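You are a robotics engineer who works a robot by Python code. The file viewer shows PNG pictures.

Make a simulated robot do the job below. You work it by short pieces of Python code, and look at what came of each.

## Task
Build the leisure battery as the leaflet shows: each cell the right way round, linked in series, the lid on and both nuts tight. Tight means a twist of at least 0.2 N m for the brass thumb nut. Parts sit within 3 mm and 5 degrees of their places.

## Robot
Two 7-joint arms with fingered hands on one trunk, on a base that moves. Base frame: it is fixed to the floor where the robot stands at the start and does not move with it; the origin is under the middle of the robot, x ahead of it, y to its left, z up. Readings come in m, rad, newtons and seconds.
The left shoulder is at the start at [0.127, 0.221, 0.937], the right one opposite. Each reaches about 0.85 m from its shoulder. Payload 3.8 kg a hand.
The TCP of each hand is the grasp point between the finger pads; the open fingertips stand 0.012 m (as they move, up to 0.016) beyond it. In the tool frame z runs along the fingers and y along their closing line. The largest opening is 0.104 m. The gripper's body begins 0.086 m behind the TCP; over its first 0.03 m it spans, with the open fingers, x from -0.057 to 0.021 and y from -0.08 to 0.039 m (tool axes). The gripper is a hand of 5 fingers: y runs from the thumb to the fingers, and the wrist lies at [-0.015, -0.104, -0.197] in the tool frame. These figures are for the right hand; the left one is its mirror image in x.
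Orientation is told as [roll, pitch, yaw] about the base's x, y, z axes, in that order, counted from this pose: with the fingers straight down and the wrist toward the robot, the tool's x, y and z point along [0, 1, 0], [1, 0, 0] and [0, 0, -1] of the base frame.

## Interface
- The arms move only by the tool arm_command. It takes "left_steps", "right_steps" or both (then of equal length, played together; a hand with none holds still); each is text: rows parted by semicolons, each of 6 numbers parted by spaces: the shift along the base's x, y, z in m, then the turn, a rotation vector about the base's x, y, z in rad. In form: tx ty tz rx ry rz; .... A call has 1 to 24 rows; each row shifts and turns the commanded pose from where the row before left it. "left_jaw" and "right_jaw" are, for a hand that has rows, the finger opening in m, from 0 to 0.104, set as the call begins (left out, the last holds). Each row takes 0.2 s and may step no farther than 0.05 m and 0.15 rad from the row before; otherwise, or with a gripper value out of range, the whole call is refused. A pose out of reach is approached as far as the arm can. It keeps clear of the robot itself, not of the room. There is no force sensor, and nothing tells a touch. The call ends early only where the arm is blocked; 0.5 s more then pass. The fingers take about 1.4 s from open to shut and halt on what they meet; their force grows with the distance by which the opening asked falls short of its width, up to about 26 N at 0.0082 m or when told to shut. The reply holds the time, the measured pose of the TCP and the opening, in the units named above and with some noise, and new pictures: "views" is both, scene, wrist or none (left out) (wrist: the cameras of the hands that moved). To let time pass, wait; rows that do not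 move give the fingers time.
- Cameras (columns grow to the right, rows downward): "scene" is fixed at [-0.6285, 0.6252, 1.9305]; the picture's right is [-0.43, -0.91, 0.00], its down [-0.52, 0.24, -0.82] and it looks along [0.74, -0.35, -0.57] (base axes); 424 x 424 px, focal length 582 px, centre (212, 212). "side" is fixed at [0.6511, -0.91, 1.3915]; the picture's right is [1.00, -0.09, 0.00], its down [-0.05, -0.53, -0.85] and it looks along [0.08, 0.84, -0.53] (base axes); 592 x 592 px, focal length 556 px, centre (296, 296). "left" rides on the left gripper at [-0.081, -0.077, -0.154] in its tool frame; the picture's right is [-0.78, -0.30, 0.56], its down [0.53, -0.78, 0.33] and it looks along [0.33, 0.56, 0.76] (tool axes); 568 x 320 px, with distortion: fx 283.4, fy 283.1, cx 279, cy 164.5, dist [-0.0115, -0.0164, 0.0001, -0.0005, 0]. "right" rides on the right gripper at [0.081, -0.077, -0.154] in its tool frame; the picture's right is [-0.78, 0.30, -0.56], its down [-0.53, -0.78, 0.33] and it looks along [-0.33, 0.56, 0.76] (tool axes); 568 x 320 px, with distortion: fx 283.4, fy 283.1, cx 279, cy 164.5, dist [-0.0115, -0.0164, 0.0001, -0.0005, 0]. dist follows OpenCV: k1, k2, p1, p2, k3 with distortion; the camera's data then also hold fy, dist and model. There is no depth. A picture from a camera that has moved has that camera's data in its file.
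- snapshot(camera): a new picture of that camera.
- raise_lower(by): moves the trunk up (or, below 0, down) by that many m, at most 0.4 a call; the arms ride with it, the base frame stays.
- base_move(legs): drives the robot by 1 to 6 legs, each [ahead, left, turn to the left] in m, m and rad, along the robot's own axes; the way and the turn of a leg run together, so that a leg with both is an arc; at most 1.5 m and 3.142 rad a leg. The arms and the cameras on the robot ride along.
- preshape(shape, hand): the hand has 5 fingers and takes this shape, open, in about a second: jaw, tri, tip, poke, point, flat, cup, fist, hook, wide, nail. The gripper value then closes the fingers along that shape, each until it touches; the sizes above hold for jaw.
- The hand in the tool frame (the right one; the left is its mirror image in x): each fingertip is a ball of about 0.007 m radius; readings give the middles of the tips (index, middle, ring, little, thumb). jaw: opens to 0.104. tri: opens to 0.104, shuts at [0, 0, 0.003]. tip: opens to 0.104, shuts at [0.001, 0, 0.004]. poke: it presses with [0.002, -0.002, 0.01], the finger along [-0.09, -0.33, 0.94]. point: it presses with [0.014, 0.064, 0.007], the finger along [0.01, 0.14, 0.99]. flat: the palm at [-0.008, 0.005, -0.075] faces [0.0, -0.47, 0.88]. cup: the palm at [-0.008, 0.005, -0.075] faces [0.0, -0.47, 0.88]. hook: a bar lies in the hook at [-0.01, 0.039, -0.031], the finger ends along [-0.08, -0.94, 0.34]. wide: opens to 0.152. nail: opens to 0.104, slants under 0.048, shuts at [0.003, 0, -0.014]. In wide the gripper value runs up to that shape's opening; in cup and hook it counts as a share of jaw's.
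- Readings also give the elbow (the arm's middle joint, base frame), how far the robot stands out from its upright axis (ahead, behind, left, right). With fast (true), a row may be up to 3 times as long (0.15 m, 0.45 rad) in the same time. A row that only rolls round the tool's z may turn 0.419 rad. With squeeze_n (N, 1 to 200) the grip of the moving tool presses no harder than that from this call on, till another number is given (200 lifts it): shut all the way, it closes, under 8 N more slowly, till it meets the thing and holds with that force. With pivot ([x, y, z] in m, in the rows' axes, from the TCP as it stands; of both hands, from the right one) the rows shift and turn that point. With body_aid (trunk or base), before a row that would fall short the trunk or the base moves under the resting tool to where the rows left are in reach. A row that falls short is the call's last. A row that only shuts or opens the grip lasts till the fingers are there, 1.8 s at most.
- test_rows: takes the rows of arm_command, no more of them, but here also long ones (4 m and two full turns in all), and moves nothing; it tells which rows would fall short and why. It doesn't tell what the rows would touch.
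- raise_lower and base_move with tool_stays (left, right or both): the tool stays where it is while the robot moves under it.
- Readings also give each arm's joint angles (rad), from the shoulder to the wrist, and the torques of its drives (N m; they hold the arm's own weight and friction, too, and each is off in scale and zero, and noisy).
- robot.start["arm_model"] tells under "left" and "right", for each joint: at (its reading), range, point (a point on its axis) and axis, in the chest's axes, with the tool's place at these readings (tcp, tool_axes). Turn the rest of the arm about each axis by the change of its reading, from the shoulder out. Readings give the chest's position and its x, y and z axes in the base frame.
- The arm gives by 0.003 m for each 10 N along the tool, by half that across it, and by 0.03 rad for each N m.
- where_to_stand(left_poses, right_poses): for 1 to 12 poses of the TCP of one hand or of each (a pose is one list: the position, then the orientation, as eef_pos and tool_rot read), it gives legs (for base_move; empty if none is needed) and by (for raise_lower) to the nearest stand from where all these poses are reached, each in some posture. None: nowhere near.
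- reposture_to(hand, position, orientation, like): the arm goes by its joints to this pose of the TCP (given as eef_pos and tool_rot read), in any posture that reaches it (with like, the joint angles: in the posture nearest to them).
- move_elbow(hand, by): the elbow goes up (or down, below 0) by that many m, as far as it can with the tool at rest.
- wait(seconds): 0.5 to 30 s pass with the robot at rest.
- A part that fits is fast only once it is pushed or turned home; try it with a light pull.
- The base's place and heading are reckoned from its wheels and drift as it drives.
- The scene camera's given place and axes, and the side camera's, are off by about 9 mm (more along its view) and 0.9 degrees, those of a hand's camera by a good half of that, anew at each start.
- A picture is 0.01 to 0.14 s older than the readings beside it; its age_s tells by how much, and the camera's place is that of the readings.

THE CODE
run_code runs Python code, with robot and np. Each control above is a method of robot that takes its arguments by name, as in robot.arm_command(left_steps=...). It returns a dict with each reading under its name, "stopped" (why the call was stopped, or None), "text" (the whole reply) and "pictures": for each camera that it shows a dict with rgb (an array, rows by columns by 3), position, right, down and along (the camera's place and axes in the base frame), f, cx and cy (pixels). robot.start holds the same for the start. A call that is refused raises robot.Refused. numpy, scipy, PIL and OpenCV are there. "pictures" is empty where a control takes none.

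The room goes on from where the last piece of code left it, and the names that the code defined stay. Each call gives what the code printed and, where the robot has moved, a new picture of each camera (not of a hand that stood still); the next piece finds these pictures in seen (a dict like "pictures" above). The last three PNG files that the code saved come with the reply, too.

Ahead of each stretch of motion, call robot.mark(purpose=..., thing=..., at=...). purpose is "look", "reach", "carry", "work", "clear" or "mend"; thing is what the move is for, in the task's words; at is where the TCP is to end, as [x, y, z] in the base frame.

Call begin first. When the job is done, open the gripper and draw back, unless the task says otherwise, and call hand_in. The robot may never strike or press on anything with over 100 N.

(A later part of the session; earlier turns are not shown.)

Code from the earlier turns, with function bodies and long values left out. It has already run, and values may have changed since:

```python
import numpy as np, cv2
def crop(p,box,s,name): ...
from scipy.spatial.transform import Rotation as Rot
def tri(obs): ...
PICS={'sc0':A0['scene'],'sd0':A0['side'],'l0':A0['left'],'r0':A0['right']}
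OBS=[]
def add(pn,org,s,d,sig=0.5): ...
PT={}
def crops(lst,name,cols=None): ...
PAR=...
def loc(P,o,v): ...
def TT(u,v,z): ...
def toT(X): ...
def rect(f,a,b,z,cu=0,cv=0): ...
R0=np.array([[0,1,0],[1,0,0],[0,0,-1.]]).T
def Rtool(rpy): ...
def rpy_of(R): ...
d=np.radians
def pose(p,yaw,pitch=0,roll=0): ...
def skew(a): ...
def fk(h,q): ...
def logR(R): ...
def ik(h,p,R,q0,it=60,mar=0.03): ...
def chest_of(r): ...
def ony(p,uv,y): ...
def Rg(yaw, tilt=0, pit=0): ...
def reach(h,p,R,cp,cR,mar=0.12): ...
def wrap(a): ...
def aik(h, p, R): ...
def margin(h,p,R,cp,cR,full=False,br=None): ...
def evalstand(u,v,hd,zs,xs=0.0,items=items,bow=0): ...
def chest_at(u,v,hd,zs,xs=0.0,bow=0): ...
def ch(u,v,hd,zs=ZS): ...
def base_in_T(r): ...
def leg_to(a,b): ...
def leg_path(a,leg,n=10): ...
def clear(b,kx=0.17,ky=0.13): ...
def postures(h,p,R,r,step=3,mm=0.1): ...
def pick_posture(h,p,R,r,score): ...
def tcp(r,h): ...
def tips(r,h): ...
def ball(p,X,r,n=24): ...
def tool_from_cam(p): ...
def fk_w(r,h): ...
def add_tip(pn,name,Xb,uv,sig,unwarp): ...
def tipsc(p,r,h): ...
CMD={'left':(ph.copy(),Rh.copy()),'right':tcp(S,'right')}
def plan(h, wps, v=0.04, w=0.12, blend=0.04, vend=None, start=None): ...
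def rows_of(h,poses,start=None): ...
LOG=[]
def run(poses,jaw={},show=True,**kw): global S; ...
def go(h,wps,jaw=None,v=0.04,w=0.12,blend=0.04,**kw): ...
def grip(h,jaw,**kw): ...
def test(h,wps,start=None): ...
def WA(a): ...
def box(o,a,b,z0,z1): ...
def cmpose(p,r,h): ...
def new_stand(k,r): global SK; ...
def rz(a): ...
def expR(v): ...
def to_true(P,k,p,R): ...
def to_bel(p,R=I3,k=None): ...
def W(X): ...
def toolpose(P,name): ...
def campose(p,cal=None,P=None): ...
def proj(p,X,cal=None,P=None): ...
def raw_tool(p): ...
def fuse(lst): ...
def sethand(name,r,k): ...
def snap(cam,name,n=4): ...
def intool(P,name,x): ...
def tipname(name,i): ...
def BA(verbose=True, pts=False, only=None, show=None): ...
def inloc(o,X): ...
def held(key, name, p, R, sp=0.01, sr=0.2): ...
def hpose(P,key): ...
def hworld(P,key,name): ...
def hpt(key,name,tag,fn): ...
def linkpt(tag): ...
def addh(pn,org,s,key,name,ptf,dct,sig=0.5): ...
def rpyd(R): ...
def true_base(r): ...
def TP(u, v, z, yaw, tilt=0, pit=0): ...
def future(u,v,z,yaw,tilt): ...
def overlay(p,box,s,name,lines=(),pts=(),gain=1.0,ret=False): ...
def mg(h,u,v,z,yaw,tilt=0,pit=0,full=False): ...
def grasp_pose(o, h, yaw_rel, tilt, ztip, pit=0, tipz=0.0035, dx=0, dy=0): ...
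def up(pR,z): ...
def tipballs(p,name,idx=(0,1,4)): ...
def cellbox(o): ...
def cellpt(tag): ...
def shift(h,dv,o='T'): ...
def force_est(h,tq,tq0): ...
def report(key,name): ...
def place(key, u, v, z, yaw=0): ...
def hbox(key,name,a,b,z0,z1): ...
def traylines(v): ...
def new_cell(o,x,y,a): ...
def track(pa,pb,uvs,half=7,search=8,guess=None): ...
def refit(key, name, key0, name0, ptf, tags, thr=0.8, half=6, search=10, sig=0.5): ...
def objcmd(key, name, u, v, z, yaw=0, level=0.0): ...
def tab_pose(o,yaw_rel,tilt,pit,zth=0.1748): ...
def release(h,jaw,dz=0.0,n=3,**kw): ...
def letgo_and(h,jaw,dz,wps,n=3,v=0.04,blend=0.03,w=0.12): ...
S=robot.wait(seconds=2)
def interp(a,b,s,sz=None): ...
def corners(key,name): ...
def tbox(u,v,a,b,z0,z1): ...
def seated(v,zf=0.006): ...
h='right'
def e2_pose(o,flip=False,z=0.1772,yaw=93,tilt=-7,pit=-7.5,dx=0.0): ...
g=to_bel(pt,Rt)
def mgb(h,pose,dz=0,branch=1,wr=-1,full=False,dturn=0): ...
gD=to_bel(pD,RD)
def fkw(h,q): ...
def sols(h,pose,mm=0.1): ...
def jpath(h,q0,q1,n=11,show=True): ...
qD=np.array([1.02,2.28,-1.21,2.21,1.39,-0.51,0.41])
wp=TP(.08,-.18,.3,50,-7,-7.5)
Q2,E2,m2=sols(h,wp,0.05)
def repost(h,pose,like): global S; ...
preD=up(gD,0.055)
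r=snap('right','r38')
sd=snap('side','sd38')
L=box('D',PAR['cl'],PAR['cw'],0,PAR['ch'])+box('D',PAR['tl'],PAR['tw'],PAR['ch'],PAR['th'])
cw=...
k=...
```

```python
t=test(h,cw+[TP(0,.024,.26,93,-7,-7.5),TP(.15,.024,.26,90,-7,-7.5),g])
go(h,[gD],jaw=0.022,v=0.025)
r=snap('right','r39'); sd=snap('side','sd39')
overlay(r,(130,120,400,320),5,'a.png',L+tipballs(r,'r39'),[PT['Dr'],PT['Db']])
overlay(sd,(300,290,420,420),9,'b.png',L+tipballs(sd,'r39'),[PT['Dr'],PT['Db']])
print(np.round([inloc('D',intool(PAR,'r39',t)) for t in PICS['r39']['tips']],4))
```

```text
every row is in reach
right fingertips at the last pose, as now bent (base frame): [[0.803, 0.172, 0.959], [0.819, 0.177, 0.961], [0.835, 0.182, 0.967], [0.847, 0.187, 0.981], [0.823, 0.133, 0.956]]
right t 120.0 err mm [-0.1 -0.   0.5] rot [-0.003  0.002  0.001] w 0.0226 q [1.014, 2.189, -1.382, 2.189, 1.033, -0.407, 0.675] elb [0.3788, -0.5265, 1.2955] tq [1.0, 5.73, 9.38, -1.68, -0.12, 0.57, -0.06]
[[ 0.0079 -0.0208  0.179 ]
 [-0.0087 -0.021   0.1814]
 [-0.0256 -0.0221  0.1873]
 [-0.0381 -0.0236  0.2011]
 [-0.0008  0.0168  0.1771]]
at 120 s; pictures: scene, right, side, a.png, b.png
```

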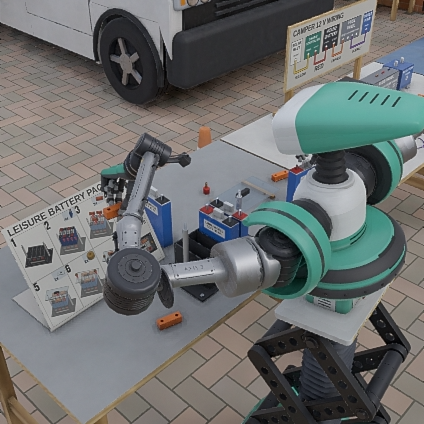

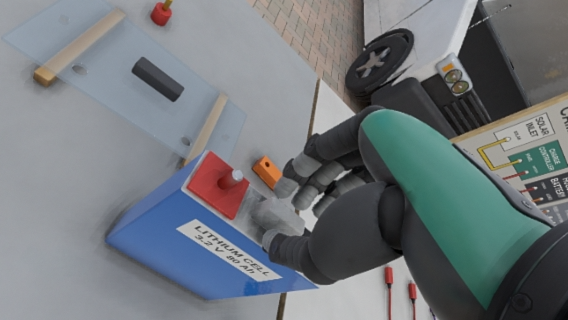

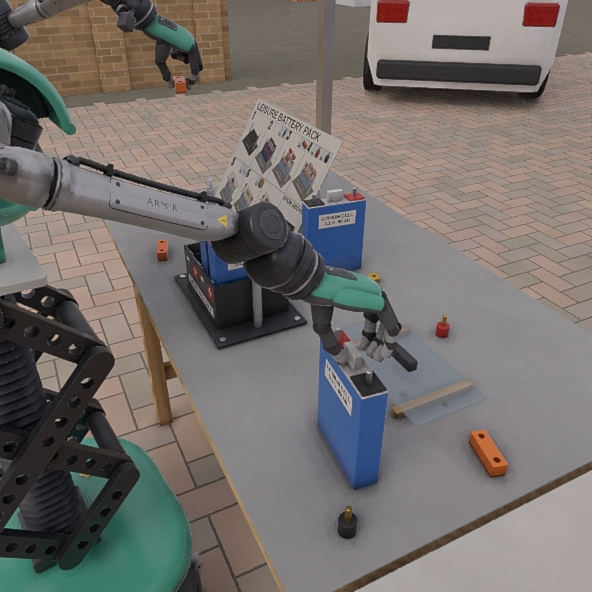

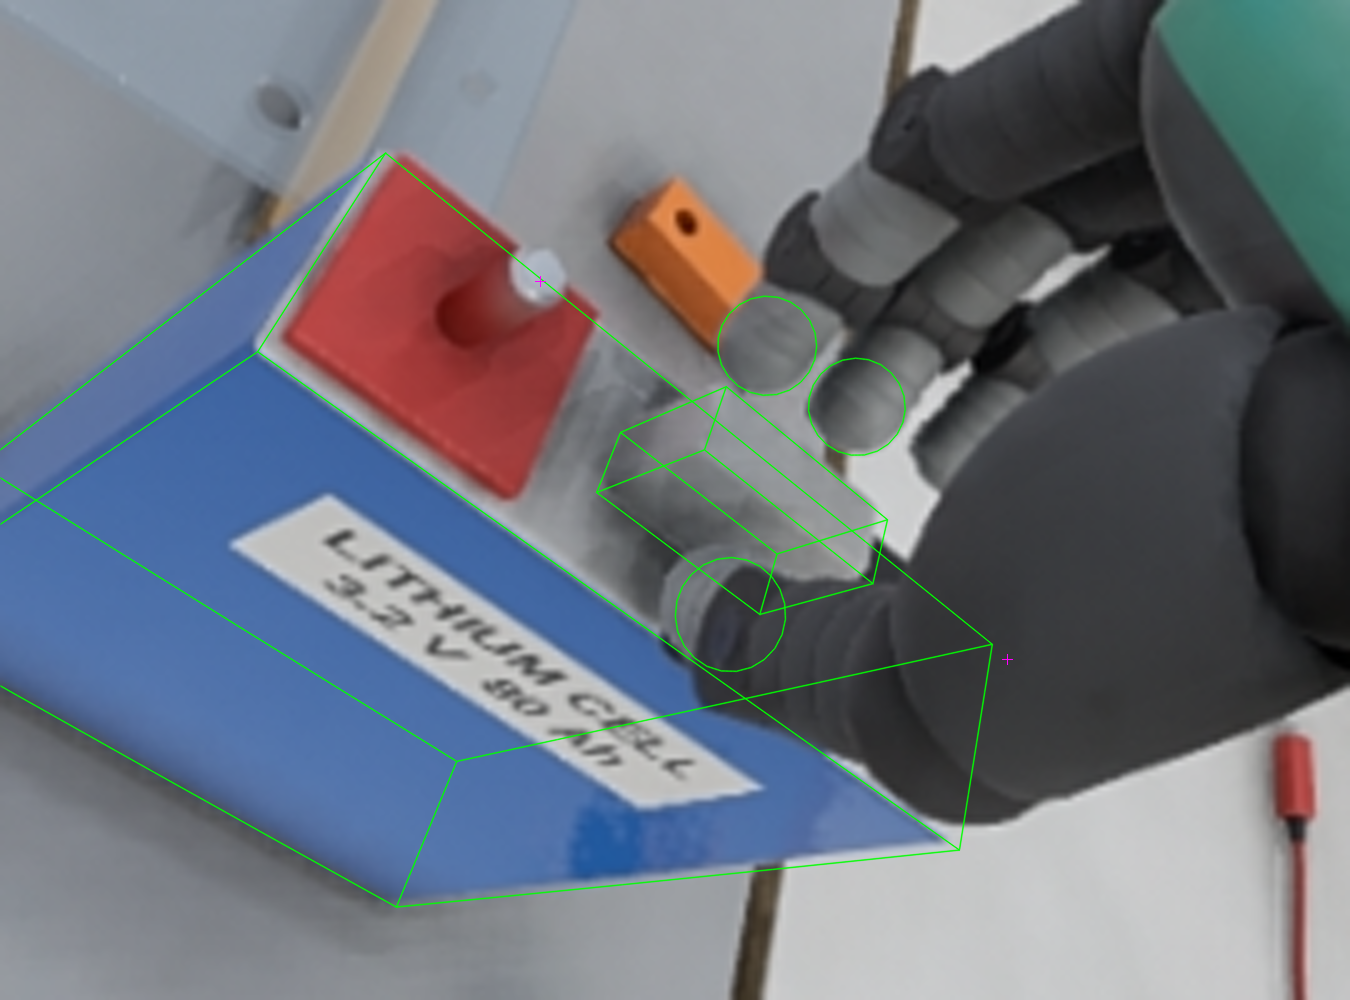

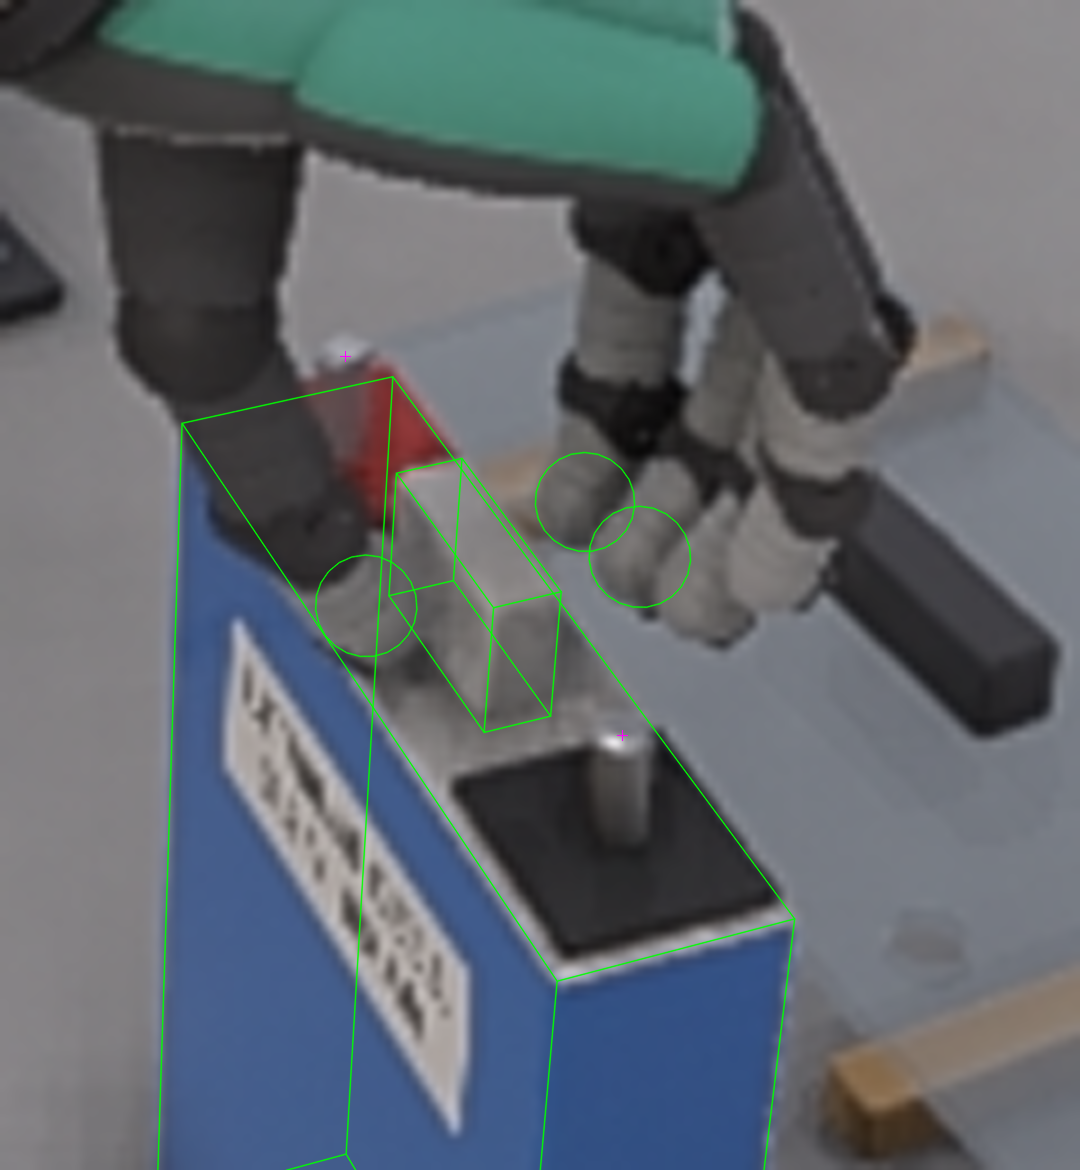

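```python
c=shift(h,[0,-0.0008,-0.002],'D')
run({h:[c,c,c]},{h:0.0},squeeze_n=200)
r=snap('right','r40'); sd=snap('side','sd40')
print(S['right_fingertips'])
overlay(r,(130,120,400,320),5,'a.png',L+tipballs(r,'r40'),[PT['Dr'],PT['Db']])
crop(r,(90,120,360,320),5,'b.png')
print(np.round([inloc('D',intool(PAR,'r40',t)) for t in PICS['r40']['tips']],4))
TQ0=np.array(S['right_joint torques'])
```

```text
right t 121.1 err mm [-0.3  0.1  0.1] rot [-0.002  0.001 -0.001] w 0.0088 q [1.016, 2.182, -1.389, 2.183, 1.021, -0.407, 0.681] elb [0.38, -0.527, 1.2967] tq [1.75, 5.59, 9.79, -1.31, -0.41, 0.82, 0.05]
[[0.0053, 0.0085, 0.0044], [-0.0103, 0.009, 0.0028], [-0.0284, 0.0042, -0.0002], [-0.0418, 0.0059, -0.0122], [0.0, -0.0152, 0.0013]]
[[ 0.006  -0.012   0.1754]
 [-0.0093 -0.0131  0.179 ]
 [-0.0272 -0.0089  0.1836]
 [-0.0389 -0.0097  0.1973]
 [-0.0005  0.0115  0.1762]]
at 121 s; pictures: scene, right, side, a.png, b.png
```

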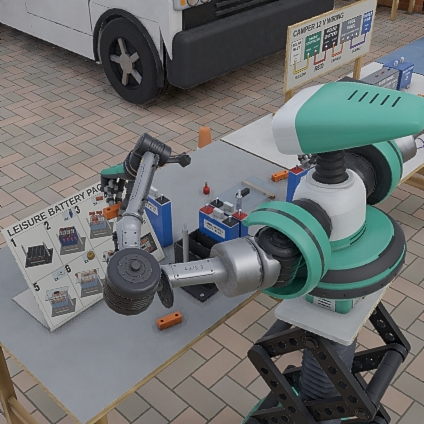

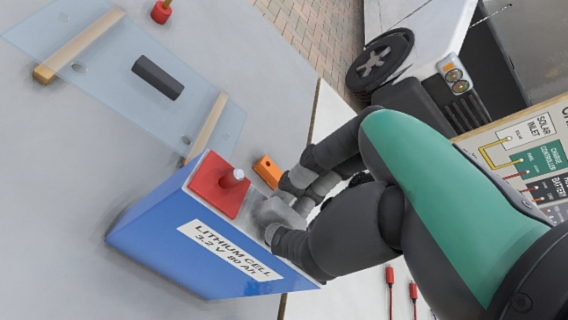

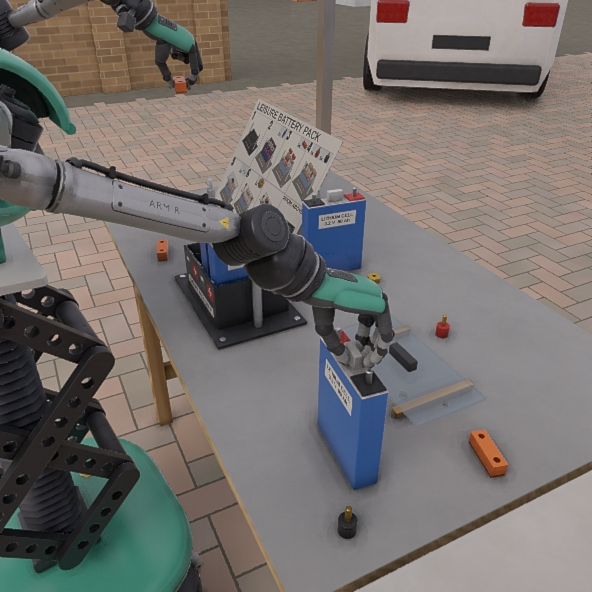

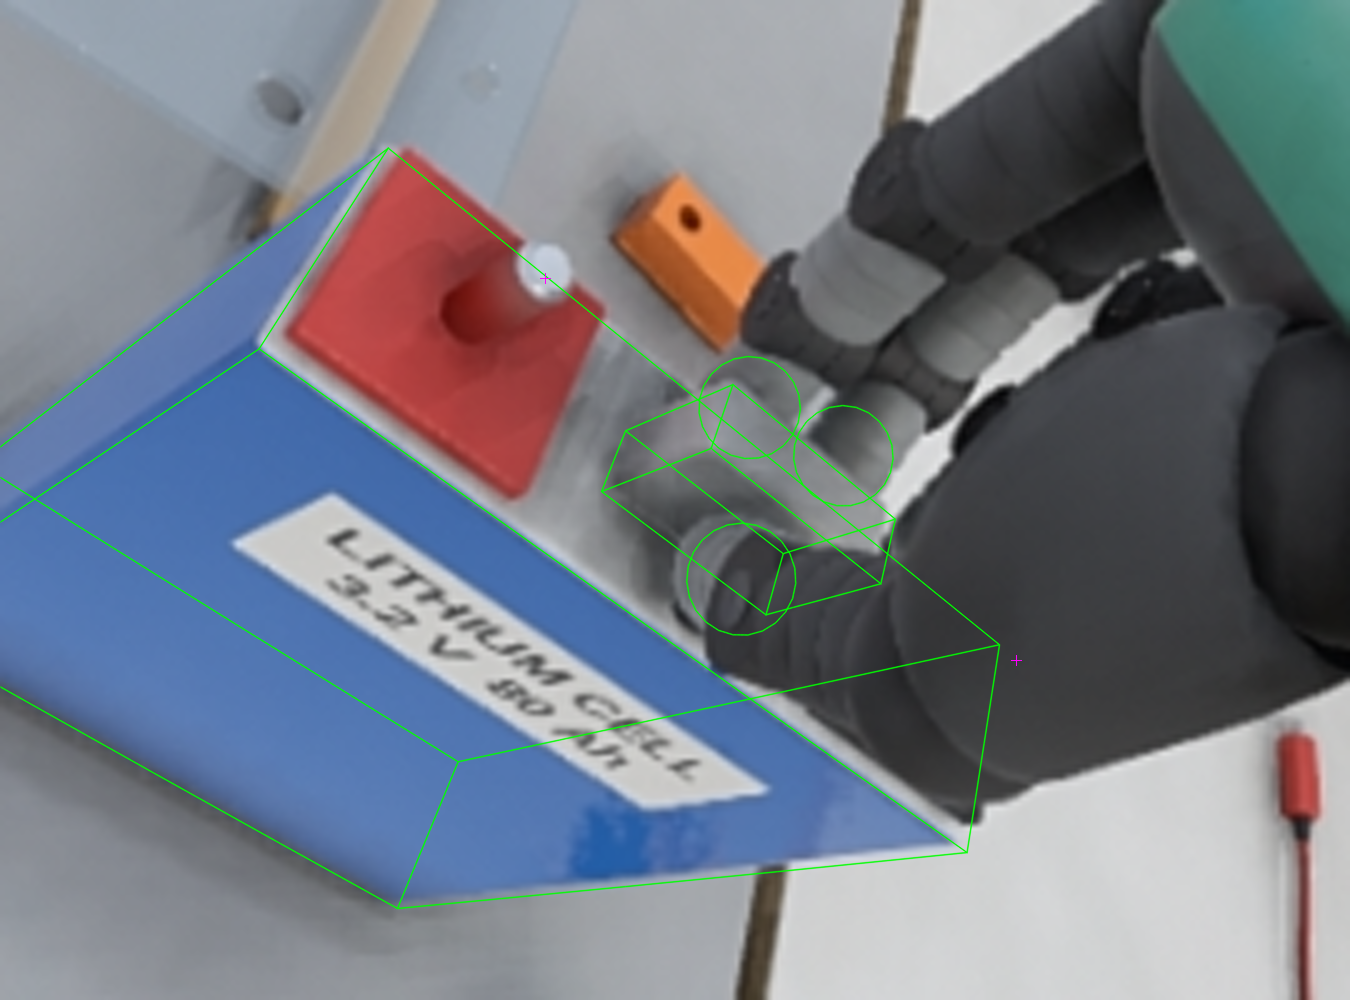

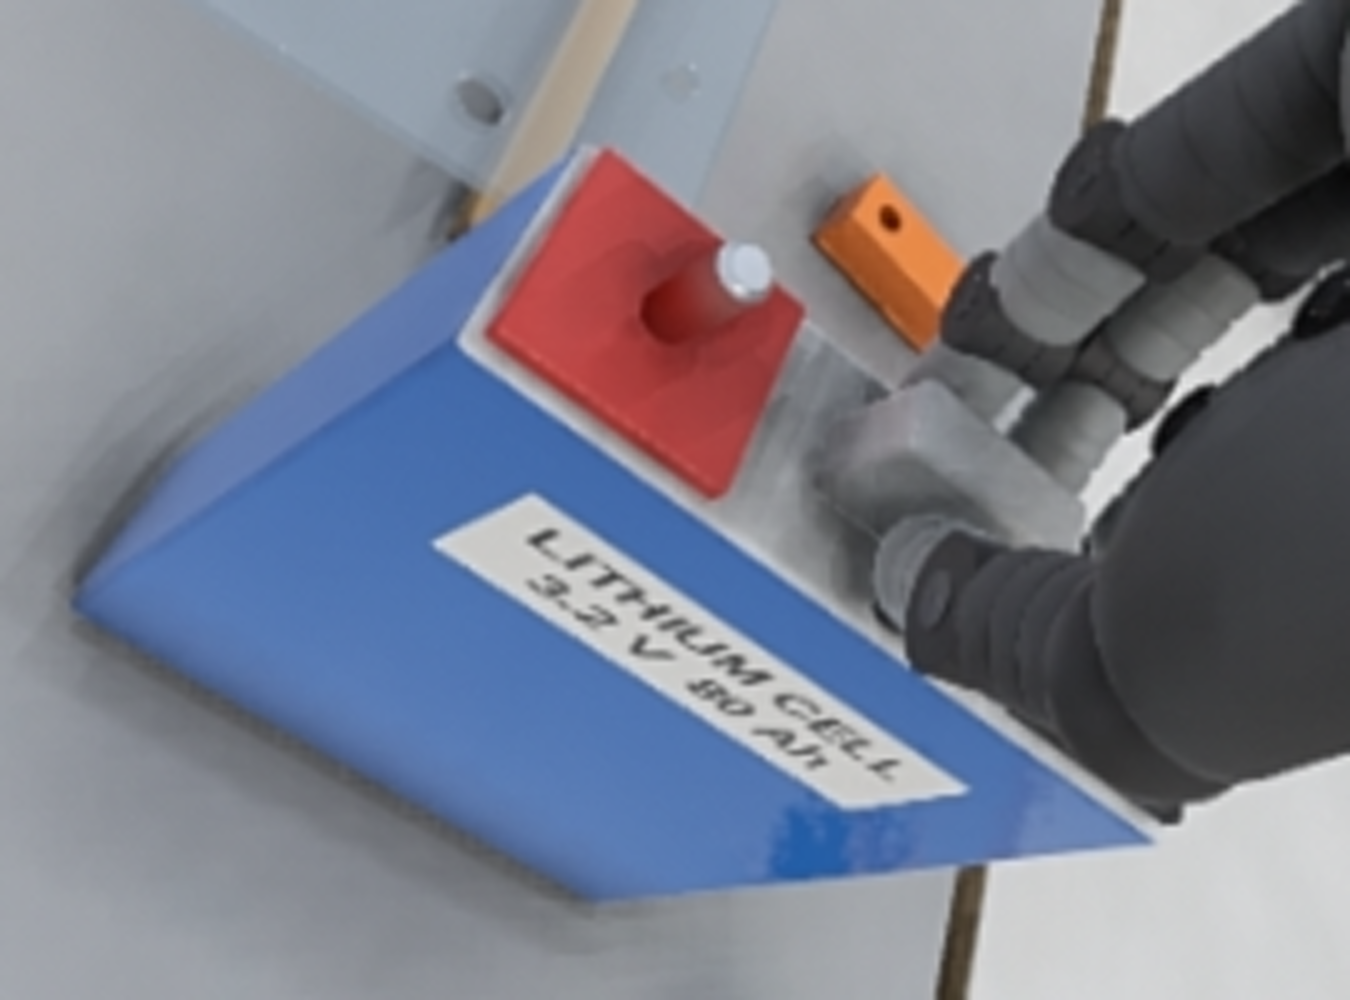

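```python
held('hD','r40',loc(PAR,'D',[0,0,0]),rz(PAR['D_a']+np.pi))
addh('r40',(90,120),5,'hD','r40',cellpt,{'b':(745,268),'tmp':(586,145),'tmm':(458,342),'omm':(74,601),'Lmm':(532,494),'lmm':(433,545),'Lpm':(969,789),'lpm':(846,809),'Pmm':(487,333),'qmm':(720,500),'qmp':(805,312),'Pmp':(607,147)})
BA(only=['r40'],show=['hD@']); report('hD','r40')
TAGS=['b','tmm','omm','Lmm','lmm','Lpm','lpm','Pmm','qmm','qmp']
def tabtool(k): p,R=hpose(PAR,k); print(k,'tab in tool',np.round(1000*(p+R@[0,0,.177]),1),'rel',np.round(np.degrees(logR(R@np.diag([-1,1,-1]).T)),1))
tabtool('hD')
robot.mark(purpose='carry',thing='cell for slot 2',at=[float(x) for x in cw[-1][0]])
a=CMD[h]
run({h:[up(a,z) for z in(.003,.007,.012,.018,.024,.028)]})
r=snap('right','r41',2)
refit('hD1','r41','hD','r40',cellpt,TAGS); report('hD1','r41'); tabtool('hD1'); print(S['right_fingertips'])
crop(r,(90,120,360,320),5,'b.png')
```

```text
hD@0 -0.0002(0.0005); hD@1 0.0024(0.0004); hD@2 -0.0004(0.0006); hD@3 0.0105(0.0033); hD@4 -0.0013(0.0025); hD@5 0.0018(0.0036)
res r40 hD_r40_b [-0.6217  1.4156]
res r40 hD_r40_lmm [-0.7343 -0.8572]
res r40 hD_r40_Pmm [ 1.24   -0.8069]
rms 1.22230826563991
obj in T [-0.0039 -0.4429 -0.0004] rpy in T [  0.5988  -0.0741 -96.164 ]
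tips in obj
 [[-0.0056  0.0115  0.1758]
 [ 0.0097  0.0126  0.1793]
 [ 0.0009 -0.0121  0.1767]]
hD tab in tool [ 0.2 -3.1  2.4] rel [6.9 6.9 3.4]
right t 122.9 err mm [ 3.9 -1.6 -0.4] rot [-0.005  0.003  0.   ] w 0.0038 q [0.993, 2.227, -1.304, 2.19, 1.187, -0.429, 0.562] elb [0.3702, -0.5234, 1.3061] tq [6.5, 7.99, 16.99, -3.18, -0.61, 2.53, 0.07]
{'b': ([-6.4, -1.8], 0.98), 'tmm': ([-4.6, -2.0], 0.99), 'omm': ([4.2, -1.0], 0.88), 'Lmm': ([-3.3, -2.2], 1.0), 'lmm': ([-1.6, -2.1], 0.99), 'Lpm': ([-2.9, -2.3], 0.98), 'lpm': ([-1.2, -2.1], 0.99), 'Pmm': ([-4.6, -2.1], 0.99), 'qmm': ([-5.2, -2.7], 0.99), 'qmp': ([-10.0, 10.0], 0.7)}
hD1@0 0.0035(0.0005); hD1@1 0.0035(0.0005); hD1@2 -0.0039(0.0008); hD1@3 0.0095(0.0035); hD1@4 -0.0304(0.0027); hD1@5 -0.0105(0.0039)
res r41 hD1_r41_b [-0.5457  1.442 ]
rms 1.180133830336211
obj in T [ 0.0007 -0.4501  0.022 ] rpy in T [  1.0429  -1.8213 -96.7992]
tips in obj
 [[-0.0047  0.01    0.1803]
 [ 0.0118  0.0107  0.1814]
 [ 0.0004 -0.0099  0.1786]]
hD1 tab in tool [ 2.4 -1.6  6.4] rel [6.4 5.1 3.9]
[[0.0062, 0.009, 0.0039], [-0.0104, 0.0086, 0.0042], [-0.0275, 0.0029, -0.0002], [-0.0434, 0.0053, -0.0117], [0.0025, -0.0113, 0.0037]]
at 123 s; pictures: scene, right, side, b.png
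```

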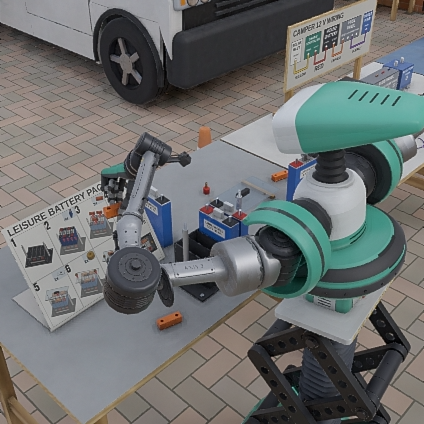

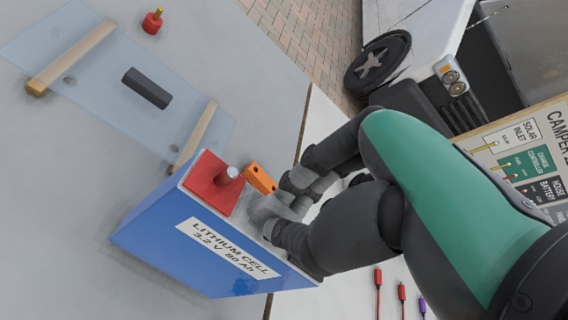

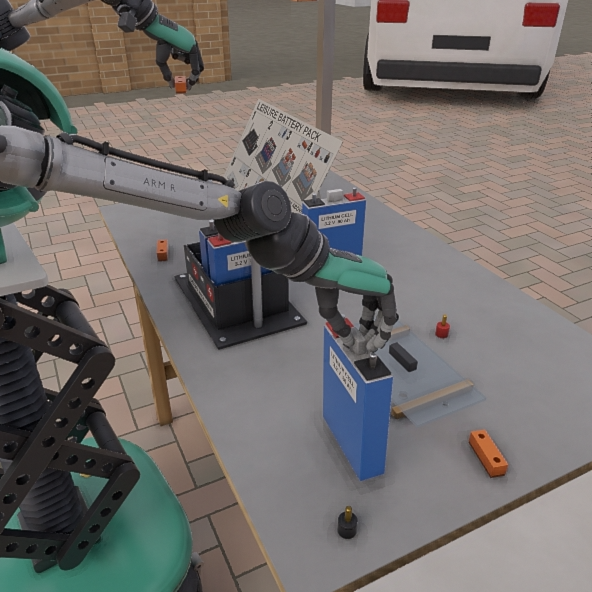

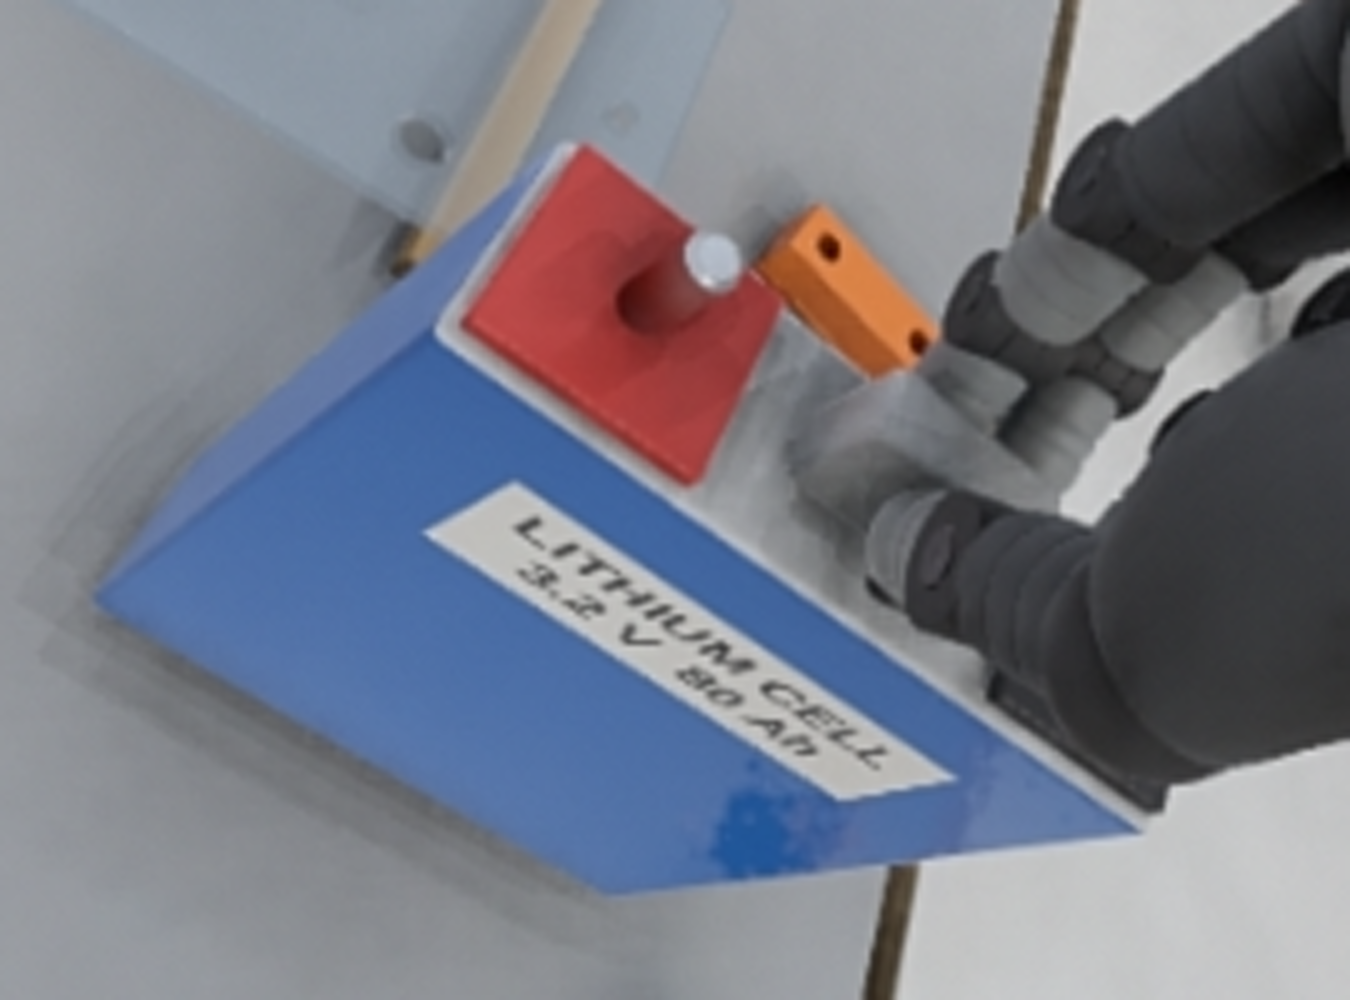

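```python
r=snap('right','r42',2); print(S['time'])
refit('hD2','r42','hD1','r41',cellpt,TAGS); report('hD2','r42'); tabtool('hD2')
x=robot.snapshot(camera='right'); print(x['text'][:300])
print([(l['time'],l['right_width'],round(l['right_fingertips'][0][1]/2+l['right_fingertips'][1][1]/2-l['right_fingertips'][4][1],4)) for l in LOG[-42:]])
```

```text
122.9
{'b': ([-0.0, 0.0], 1.0), 'tmm': ([-0.0, 0.0], 1.0), 'omm': ([-0.0, -0.0], 1.0), 'Lmm': ([-0.0, 0.0], 1.0), 'lmm': ([-0.0, -0.0], 1.0), 'Lpm': ([-0.0, 0.0], 1.0), 'lpm': ([-0.0, 0.0], 1.0), 'Pmm': ([0.0, -0.0], 1.0), 'qmm': ([0.0, -0.0], 1.0)}
hD2@0 -0.0000(0.0005); hD2@1 0.0000(0.0005); hD2@2 -0.0000(0.0008); hD2@3 -0.0000(0.0035); hD2@4 0.0001(0.0027); hD2@5 -0.0000(0.0039)
res r42 hD2_r42_b [-0.5465  1.4439]
rms 1.177983284556221
obj in T [ 0.0007 -0.4501  0.022 ] rpy in T [  1.0403  -1.8183 -96.801 ]
tips in obj
 [[-0.0047  0.01    0.1803]
 [ 0.0118  0.0107  0.1815]
 [ 0.0004 -0.0099  0.1786]]
hD2 tab in tool [ 2.4 -1.6  6.4] rel [6.4 5.1 3.9]
taken
[(17.9, 0.1038, 0.1174), (19.8, 0.1038, 0.1174), (23.8, 0.1038, 0.1174), (32.5, 0.0355, 0.0503), (33.7, 0.0355, 0.0503), (36.5, 0.0065, 0.0203), (38.8, 0.0063, 0.0205), (43.6, 0.0001, -0.0014), (47.1, 0.0341, 0.0488), (48.3, 0.0342, 0.0488), (49.7, 0.0162, 0.0363), (51.5, 0.0006, 0.02), (52.1, 0.0003, 0.0197), (54.3, 0.02, 0.0345), (55.7, 0.0044, 0.0219), (58.0, 0.0, 0.0218), (61.5, 0.0, 0.0213), (68.5, 0.0, 0.021), (72.0, 0.0, 0.0213), (74.1, 0.0, 0.0216), (76.1, 0.0, 0.021), (78.8, 0.0307, 0.044), (80.8, 0.0307, 0.044), (82.1, 0.0307, 0.044), (83.5, 0.0108, 0.0208), (85.8, 0.0066, 0.0202), (89.4, 0.0035, 0.0212), (91.1, 0.0038, 0.0204), (93.6, 0.0028, 0.0208), (94.9, 0.0038, 0.0207), (98.1, 0.019, 0.0299), (100.4, 0.0172, 0.0284), (102.5, 0.0114, 0.021), (106.6, 0.0083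, 0.0216), (108.9, 0.0082, 0.0212), (109.6, 0.008, 0.0215), (111.7, 0.0239, 0.0383), (113.8, 0.027, 0.0432), (118.7, 0.027, 0.0432), (120.0, 0.0226, 0.0378), (121.1, 0.0088, 0.0239), (122.9, 0.0038, 0.0201)]
at 123 s; pictures: none, as the robot has not moved
```

```python
S=robot.wait(seconds=2.0); LOG.append(S)
r=snap('right','r43',2); print(S['time'],S['right_width'],S['right_fingertips'])
refit('hD3','r43','hD1','r41',cellpt,TAGS); report('hD3','r43'); tabtool('hD3')
```

```text
124.9 0.0035 [[0.003, 0.0095, 0.0034], [-0.0116, 0.0082, 0.0041], [-0.0275, 0.0029, -0.0002], [-0.0434, 0.0053, -0.0117], [-0.0009, -0.0117, 0.0025]]
{'b': ([1.2, 5.8], 0.98), 'tmm': ([1.6, 7.5], 0.98), 'omm': ([1.1, 4.6], 0.97), 'Lmm': ([2.5, 5.6], 1.0), 'lmm': ([2.5, 5.1], 0.99), 'Lpm': ([2.1, -0.0], 0.95), 'lpm': ([2.8, -0.0], 0.99), 'Pmm': ([1.5, 7.4], 0.99), 'qmm': ([2.3, 4.9], 0.98)}
hD3@0 0.0029(0.0005); hD3@1 -0.0000(0.0005); hD3@2 -0.0017(0.0009); hD3@3 -0.0013(0.0035); hD3@4 -0.0001(0.0027); hD3@5 0.0422(0.0040)
res r43 hD3_r43_b [-0.6847  1.3895]
res r43 hD3_r43_lmm [-0.9342 -0.7554]
res r43 hD3_r43_Pmm [ 1.0918 -0.475 ]
rms 1.3786904329180327
obj in T [ 0.0001 -0.4522  0.0204] rpy in T [  0.8573  -1.6904 -94.3352]
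tips in obj
 [[-0.004   0.0106  0.1828]
 [ 0.0106  0.0097  0.1833]
 [ 0.0004 -0.0105  0.1817]]
hD3 tab in tool [-0.2 -1.8  8.3] rel [6.4 5.2 1.5]
at 125 s; pictures: scene, side
```

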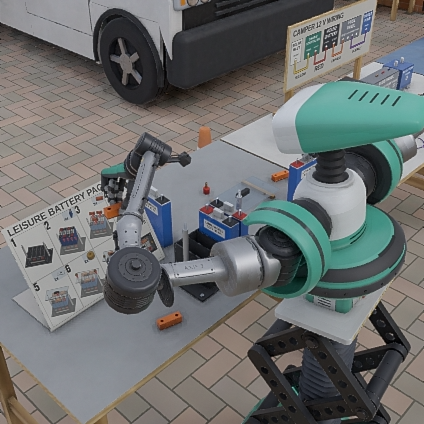

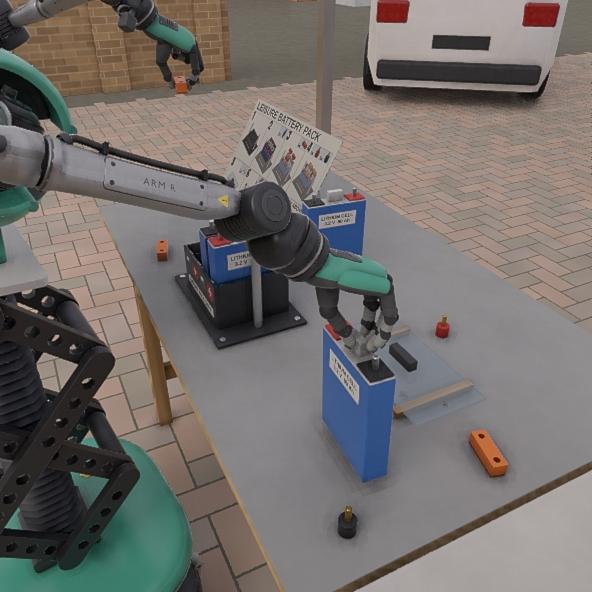

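```python
robot.mark(purpose='mend',thing='cell for slot 2: set down, the pinch slips',at=[float(x) for x in up(CMD[h],-.022)[0]])
a=CMD[h]
run({h:[up(a,z) for z in(-.009,-.018,-.0225)]})
r=snap('right','r44',2); sd=snap('side','sd44')
refit('hD4','r44','hD3','r43',cellpt,TAGS); report('hD4','r44'); tabtool('hD4'); print(S['right_fingertips'])
crop(r,(90,120,360,320),5,'b.png')
```

```text
right t 126.0 err mm [ 2.1  1.4 12.4] rot [ 0.001 -0.015  0.   ] w 0.0 q [1.016, 2.199, -1.354, 2.185, 1.079, -0.412, 0.641] elb [0.3748, -0.5256, 1.2985] tq [-5.48, 1.98, 0.56, -0.02, 0.53, -0.93, -0.13]
{'b': ([-10.0, 10.0], 0.36), 'tmm': ([10.0, 3.0], 0.52), 'omm': ([1.3, 1.0], 0.67), 'Lmm': ([6.4, -6.7], 0.66), 'lmm': ([2.4, -0.4], 0.74), 'Lpm': ([-0.9, -1.2], 0.88), 'lpm': ([0.3, -1.1], 0.88), 'Pmm': ([8.3, 10.0], 0.7), 'qmm': ([-9.8, -1.9], 0.47)}
hD4@0 0.0062(0.0042); hD4@1 0.0007(0.0060); hD4@2 0.0009(0.0093); hD4@3 0.0219(0.0274); hD4@4 -0.0789(0.0404); hD4@5 0.0353(0.1361)
rms 0.12034049017171047
obj in T [ 0.0038 -0.4565  0.0134] rpy in T [  3.1175  -6.5359 -92.6193]
tips in obj
 [[0.0023 0.0016 0.1821]
 [0.0206 0.0106 0.1788]
 [0.0108 0.0053 0.1836]]
hD4 tab in tool [ 7.4 -4.9  6.9] rel [ 5.1  0.8 -0.7]
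[[0.0051, -0.0028, 0.002], [-0.013, 0.0061, 0.0064], [-0.028, 0.0032, 0.0001], [-0.0433, 0.0053, -0.0124], [-0.0034, 0.0011, 0.001]]
at 126 s; pictures: scene, right, left, side, b.png
```

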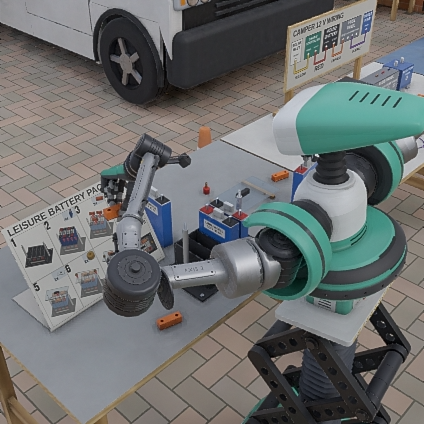

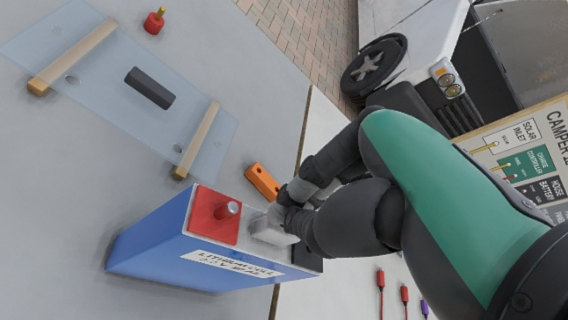

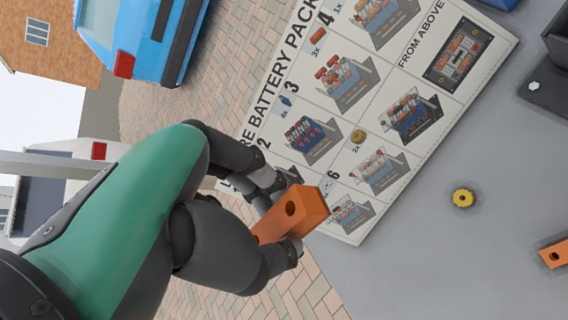

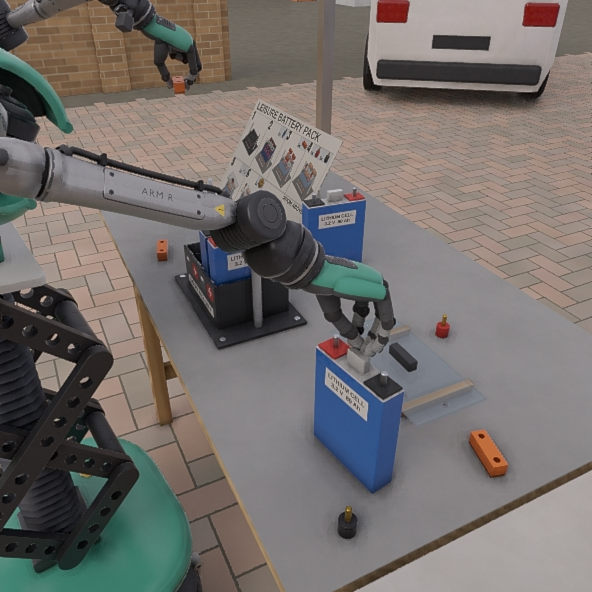

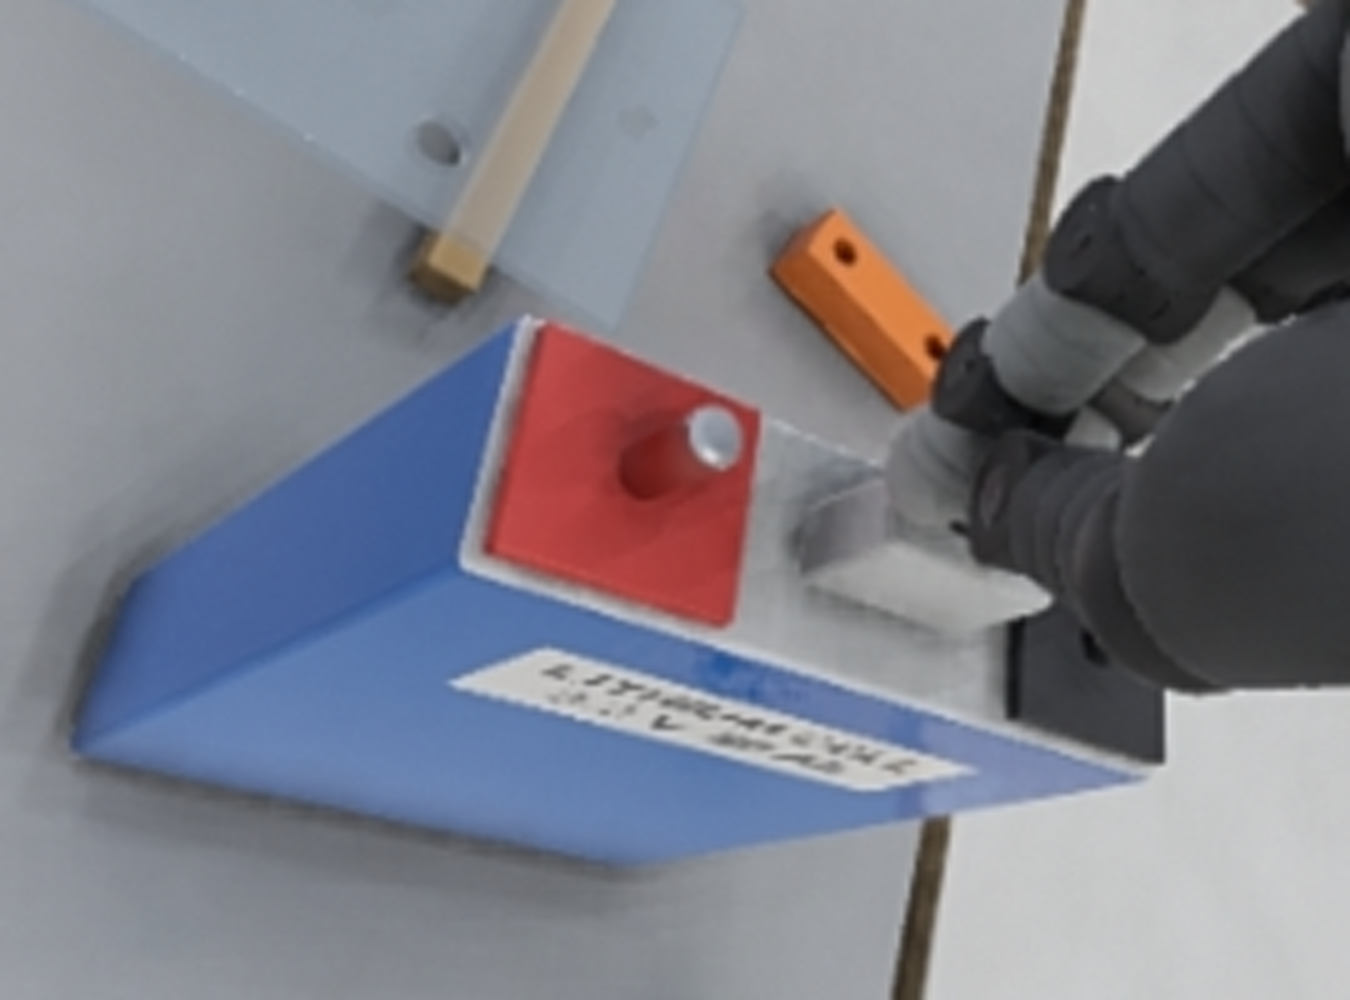

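```python
OBS[:]=[o for o in OBS if o[0]!='r44']
held('hD4','r44',loc(PAR,'D',[0,0,0]),rz(PAR['D_a']+np.pi+d(17)))
addh('r44',(90,120),5,'hD4','r44',cellpt,{'b':(714,436),'tmp':(524,316),'tmm':(459,563),'omm':(71,750),'omp':(133,581),'opm':(640,864),'Lmm':(543,648),'lmm':(448,684),'Lpm':(978,771),'lpm':(876,790),'Pmm':(485,550),'qmm':(730,625),'qmp':(760,411),'Pmp':(545,323)},0.7)
BA(only=['r44'],show=['hD4@']); report('hD4','r44'); corners('hD4','r44')
for l in LOG[-38:]:
    f=np.array(l['right_fingertips'])*1000
    print(l['time'],l['right_width'],'y',f[:,1],'z',f[:,2],'x',f[[0,1,4],0])
```

```text
hD4@0 0.0000(0.0055); hD4@1 -0.0000(0.0012); hD4@2 0.0000(0.0038); hD4@3 0.0000(0.0104); hD4@4 0.0000(0.0418); hD4@5 0.0000(0.0117)
res r44 hD4_r44_b [-17.4584  -1.5025]
res r44 hD4_r44_tmp [-18.7864  -2.3245]
res r44 hD4_r44_tmm [-19.4982   0.889 ]
res r44 hD4_r44_omm [-13.9974   1.0461]
res r44 hD4_r44_omp [-13.5092  -0.6918]
res r44 hD4_r44_opm [-9.8126 -2.0539]
res r44 hD4_r44_Lmm [-16.2873  -0.7474]
res r44 hD4_r44_lmm [-16.3689  -0.3798]
res r44 hD4_r44_Lpm [-9.9977 -2.9367]
res r44 hD4_r44_lpm [-12.1733  -2.1677]
res r44 hD4_r44_Pmm [-18.0541  -0.8678]
res r44 hD4_r44_qmm [-15.2557  -1.5634]
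res r44 hD4_r44_qmp [-14.9948  -1.9779]
res r44 hD4_r44_Pmp [-18.3918  -2.1081]
rms 15.870253116699914
obj in T [-0.0063 -0.4428  0.    ] rpy in T [  0.       0.     -79.2684]
tips in obj
 [[-0.0045  0.0035  0.1944]
 [ 0.0156  0.0082  0.1937]
 [ 0.0044  0.0051  0.197 ]]
-1 1 [-0.0013 -0.3764  0.    ]
-1 -1 [-0.0353 -0.3829  0.    ]
1 1 [ 0.0227 -0.5027  0.    ]
1 -1 [-0.0114 -0.5091  0.    ]
tab [-0.0063 -0.4428  0.177 ]
38.8 0.0063 y [  8.7   8.7  -4.2  -6.6 -11.8] z [  4.2   4.3 -64.4 -71.2   1.8] x [  3.  -10.9  -2. ]
43.6 0.0001 y [-1.6  5.5 -4.7 -5.3  3.3] z [  1.8   4.5 -65.3 -70.3   0.3] x [ 9.2 -9.1 -0.2]
47.1 0.0341 y [ 24.   23.8  23.9  26.8 -24.9] z [  4.3   3.9  -0.3 -12.2   3.2] x [  5.8 -10.8  -0.2]
48.3 0.0342 y [ 24.   23.8  23.9  26.8 -24.9] z [  4.3   3.9  -0.3 -12.2   3.2] x [  5.8 -10.8  -0.2]
49.7 0.0162 y [ 13.9  10.5   5.7   6.8 -24.1] z [  4.1   4.5   0.9 -11.7   3.1] x [  5.7 -11.   -0.2]
51.5 0.0006 y [  8.    6.6   0.1   1.6 -12.7] z [  5.    6.7   1.4 -12.1   2. ] x [  6.9 -10.2   2.5]
52.1 0.0003 y [  8.1   5.8   0.1   1.6 -12.7] z [  4.8   5.1   1.4 -12.1   2. ] x [  7.5 -12.4   2.5]
54.3 0.02 y [ 16.8  17.1  17.1  17.8 -17.5] z [  4.    4.1   0.3 -11.6   3. ] x [  6.4 -10.8   0.1]
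55.7 0.0044 y [  6.    6.7   0.4   3.1 -15.5] z [  5.1   3.6  -0.5 -11.3   3.2] x [  9.  -11.4   0.9]
58.0 0.0 y [  7.1   6.9   0.4   1.5 -14.8] z [  4.5   3.8  -0.5 -12.4   2.9] x [  6.8 -11.9  -0.3]
61.5 0.0 y [  6.3   6.9   0.4   1.5 -14.7] z [  5.2   3.8  -0.5 -12.4   3.2] x [  6.3 -11.9   0.4]
68.5 0.0 y [  5.7   5.9   0.4   1.5 -15.2] z [  5.7   4.6  -0.5 -12.4   3.1] x [  5.5 -10.1   1.1]
72.0 0.0 y [  5.7   5.9   0.4   1.5 -15.5] z [  5.7   4.6  -0.5 -12.4   3. ] x [  5.5 -10.1   1.6]
74.1 0.0 y [  6.4   5.9   0.4   1.5 -15.5] z [  4.7   4.6  -0.5 -12.4   3. ] x [  7.  -10.1   1.6]
76.1 0.0 y [  5.3   5.8   0.4   1.5 -15.5] z [  5.1   3.8  -0.5 -12.4   3. ] x [  8.2 -11.8   1.6]
78.8 0.0307 y [ 21.5  22.1  21.5  24.1 -22.2] z [  4.2   3.9  -0.2 -11.6   2.6] x [  6.  -11.1   0.2]
80.8 0.0307 y [ 21.5  22.1  21.5  24.1 -22.2] z [  4.2   3.9  -0.2 -11.6   2.6] x [  6.  -11.1   0.2]
82.1 0.0307 y [ 21.5  22.1  21.5  24.1 -22.2] z [  4.2   3.9  -0.2 -11.6   2.6] x [  6.  -11.1   0.2]
83.5 0.0108 y [  9.6  10.    6.5   9.6 -11. ] z [  3.4   4.1   0.1 -11.8   2. ] x [  6.1 -11.8   0.5]
85.8 0.0066 y [ 11.4   8.8   5.3   8.5 -10.1] z [  3.4   3.9  -0.1 -11.5   1.8] x [  7.8 -11.6   2.2]
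89.4 0.0035 y [  9.    8.9   3.9   6.3 -12.3] z [  3.    3.2  -0.4 -12.1   3.2] x [ 2.2 -8.7 -0.6]
91.1 0.0038 y [  8.8   7.3   3.9   6.3 -12.3] z [  3.1   4.4  -0.4 -12.1   3.2] x [  3.8 -10.   -0.6]
93.6 0.0028 y [  8.5   9.5   3.9   6.3 -11.8] z [  3.4   6.2  -0.4 -12.1   3.2] x [ 7.1 -9.3 -3.2]
94.9 0.0038 y [  7.7   9.5   3.9   6.3 -12.1] z [  1.4   5.3  -0.4 -12.1   3.1] x [ 6.  -9.7 -3.5]
98.1 0.019 y [ 17.6  17.6  12.8  15.3 -12.3] z [  3.8   3.5  -0.1 -11.2   2.3] x [  5.9 -11.5  -0.5]
100.4 0.0172 y [ 16.6  14.6  11.1  11.2 -12.8] z [  3.8   3.4  -0.4 -11.7   1.5] x [  5.1 -11.3   0. ]
102.5 0.0114 y [13.5 12.9  7.4  9.2 -7.8] z [  4.    4.1   0.4 -11.5   1.2] x [  5.8 -10.8  -0.5]
106.6 0.0083 y [13.2 13.6  7.4  8.6 -8.2] z [  4.2   3.6   0.4 -12.1   0.6] x [  7.8 -11.5   1.4]
108.9 0.0082 y [12.8 14.7  7.7  8.6 -7.5] z [  3.6   4.7   0.5 -12.1   1.2] x [ 4.9 -9.4 -0.5]
109.6 0.008 y [12.8 14.7  7.7  8.6 -7.7] z [  3.4   4.7   0.5 -12.1   1.5] x [ 4.  -9.4 -0.6]
111.7 0.0239 y [ 19.1  18.7  18.7  21.8 -19.4] z [  3.7   3.8   0.1 -11.7   3. ] x [  6.3 -10.4   0.1]
113.8 0.027 y [ 20.9  20.9  21.4  24.3 -22.3] z [  3.9   4.6   0.9 -11.3   2.8] x [  6.2 -10.6   0.1]
118.7 0.027 y [ 20.9  20.9  21.4  24.3 -22.3] z [  3.9   4.6   0.9 -11.3   2.8] x [  6.2 -10.6   0.1]
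120.0 0.0226 y [ 18.3  17.6  18.3  20.7 -19.8] z [  4.1   3.7   0.  -11.9   1.9] x [  6.  -10.7  -0.4]
121.1 0.0088 y [  8.5   9.    4.2   5.9 -15.2] z [  4.4   2.8  -0.2 -12.2   1.3] x [  5.3 -10.3   0. ]
122.9 0.0038 y [  9.    8.6   2.9   5.3 -11.3] z [  3.9   4.2  -0.2 -11.7   3.7] x [  6.2 -10.4   2.5]
124.9 0.0035 y [  9.5   8.2   2.9   5.3 -11.7] z [  3.4   4.1  -0.2 -11.7   2.5] x [  3.  -11.6  -0.9]
126.0 0.0 y [-2.8  6.1  3.2  5.3  1.1] z [  2.    6.4   0.1 -12.4   1. ] x [  5.1 -13.   -3.4]
at 126 s; pictures: none, as the robot has not moved
```

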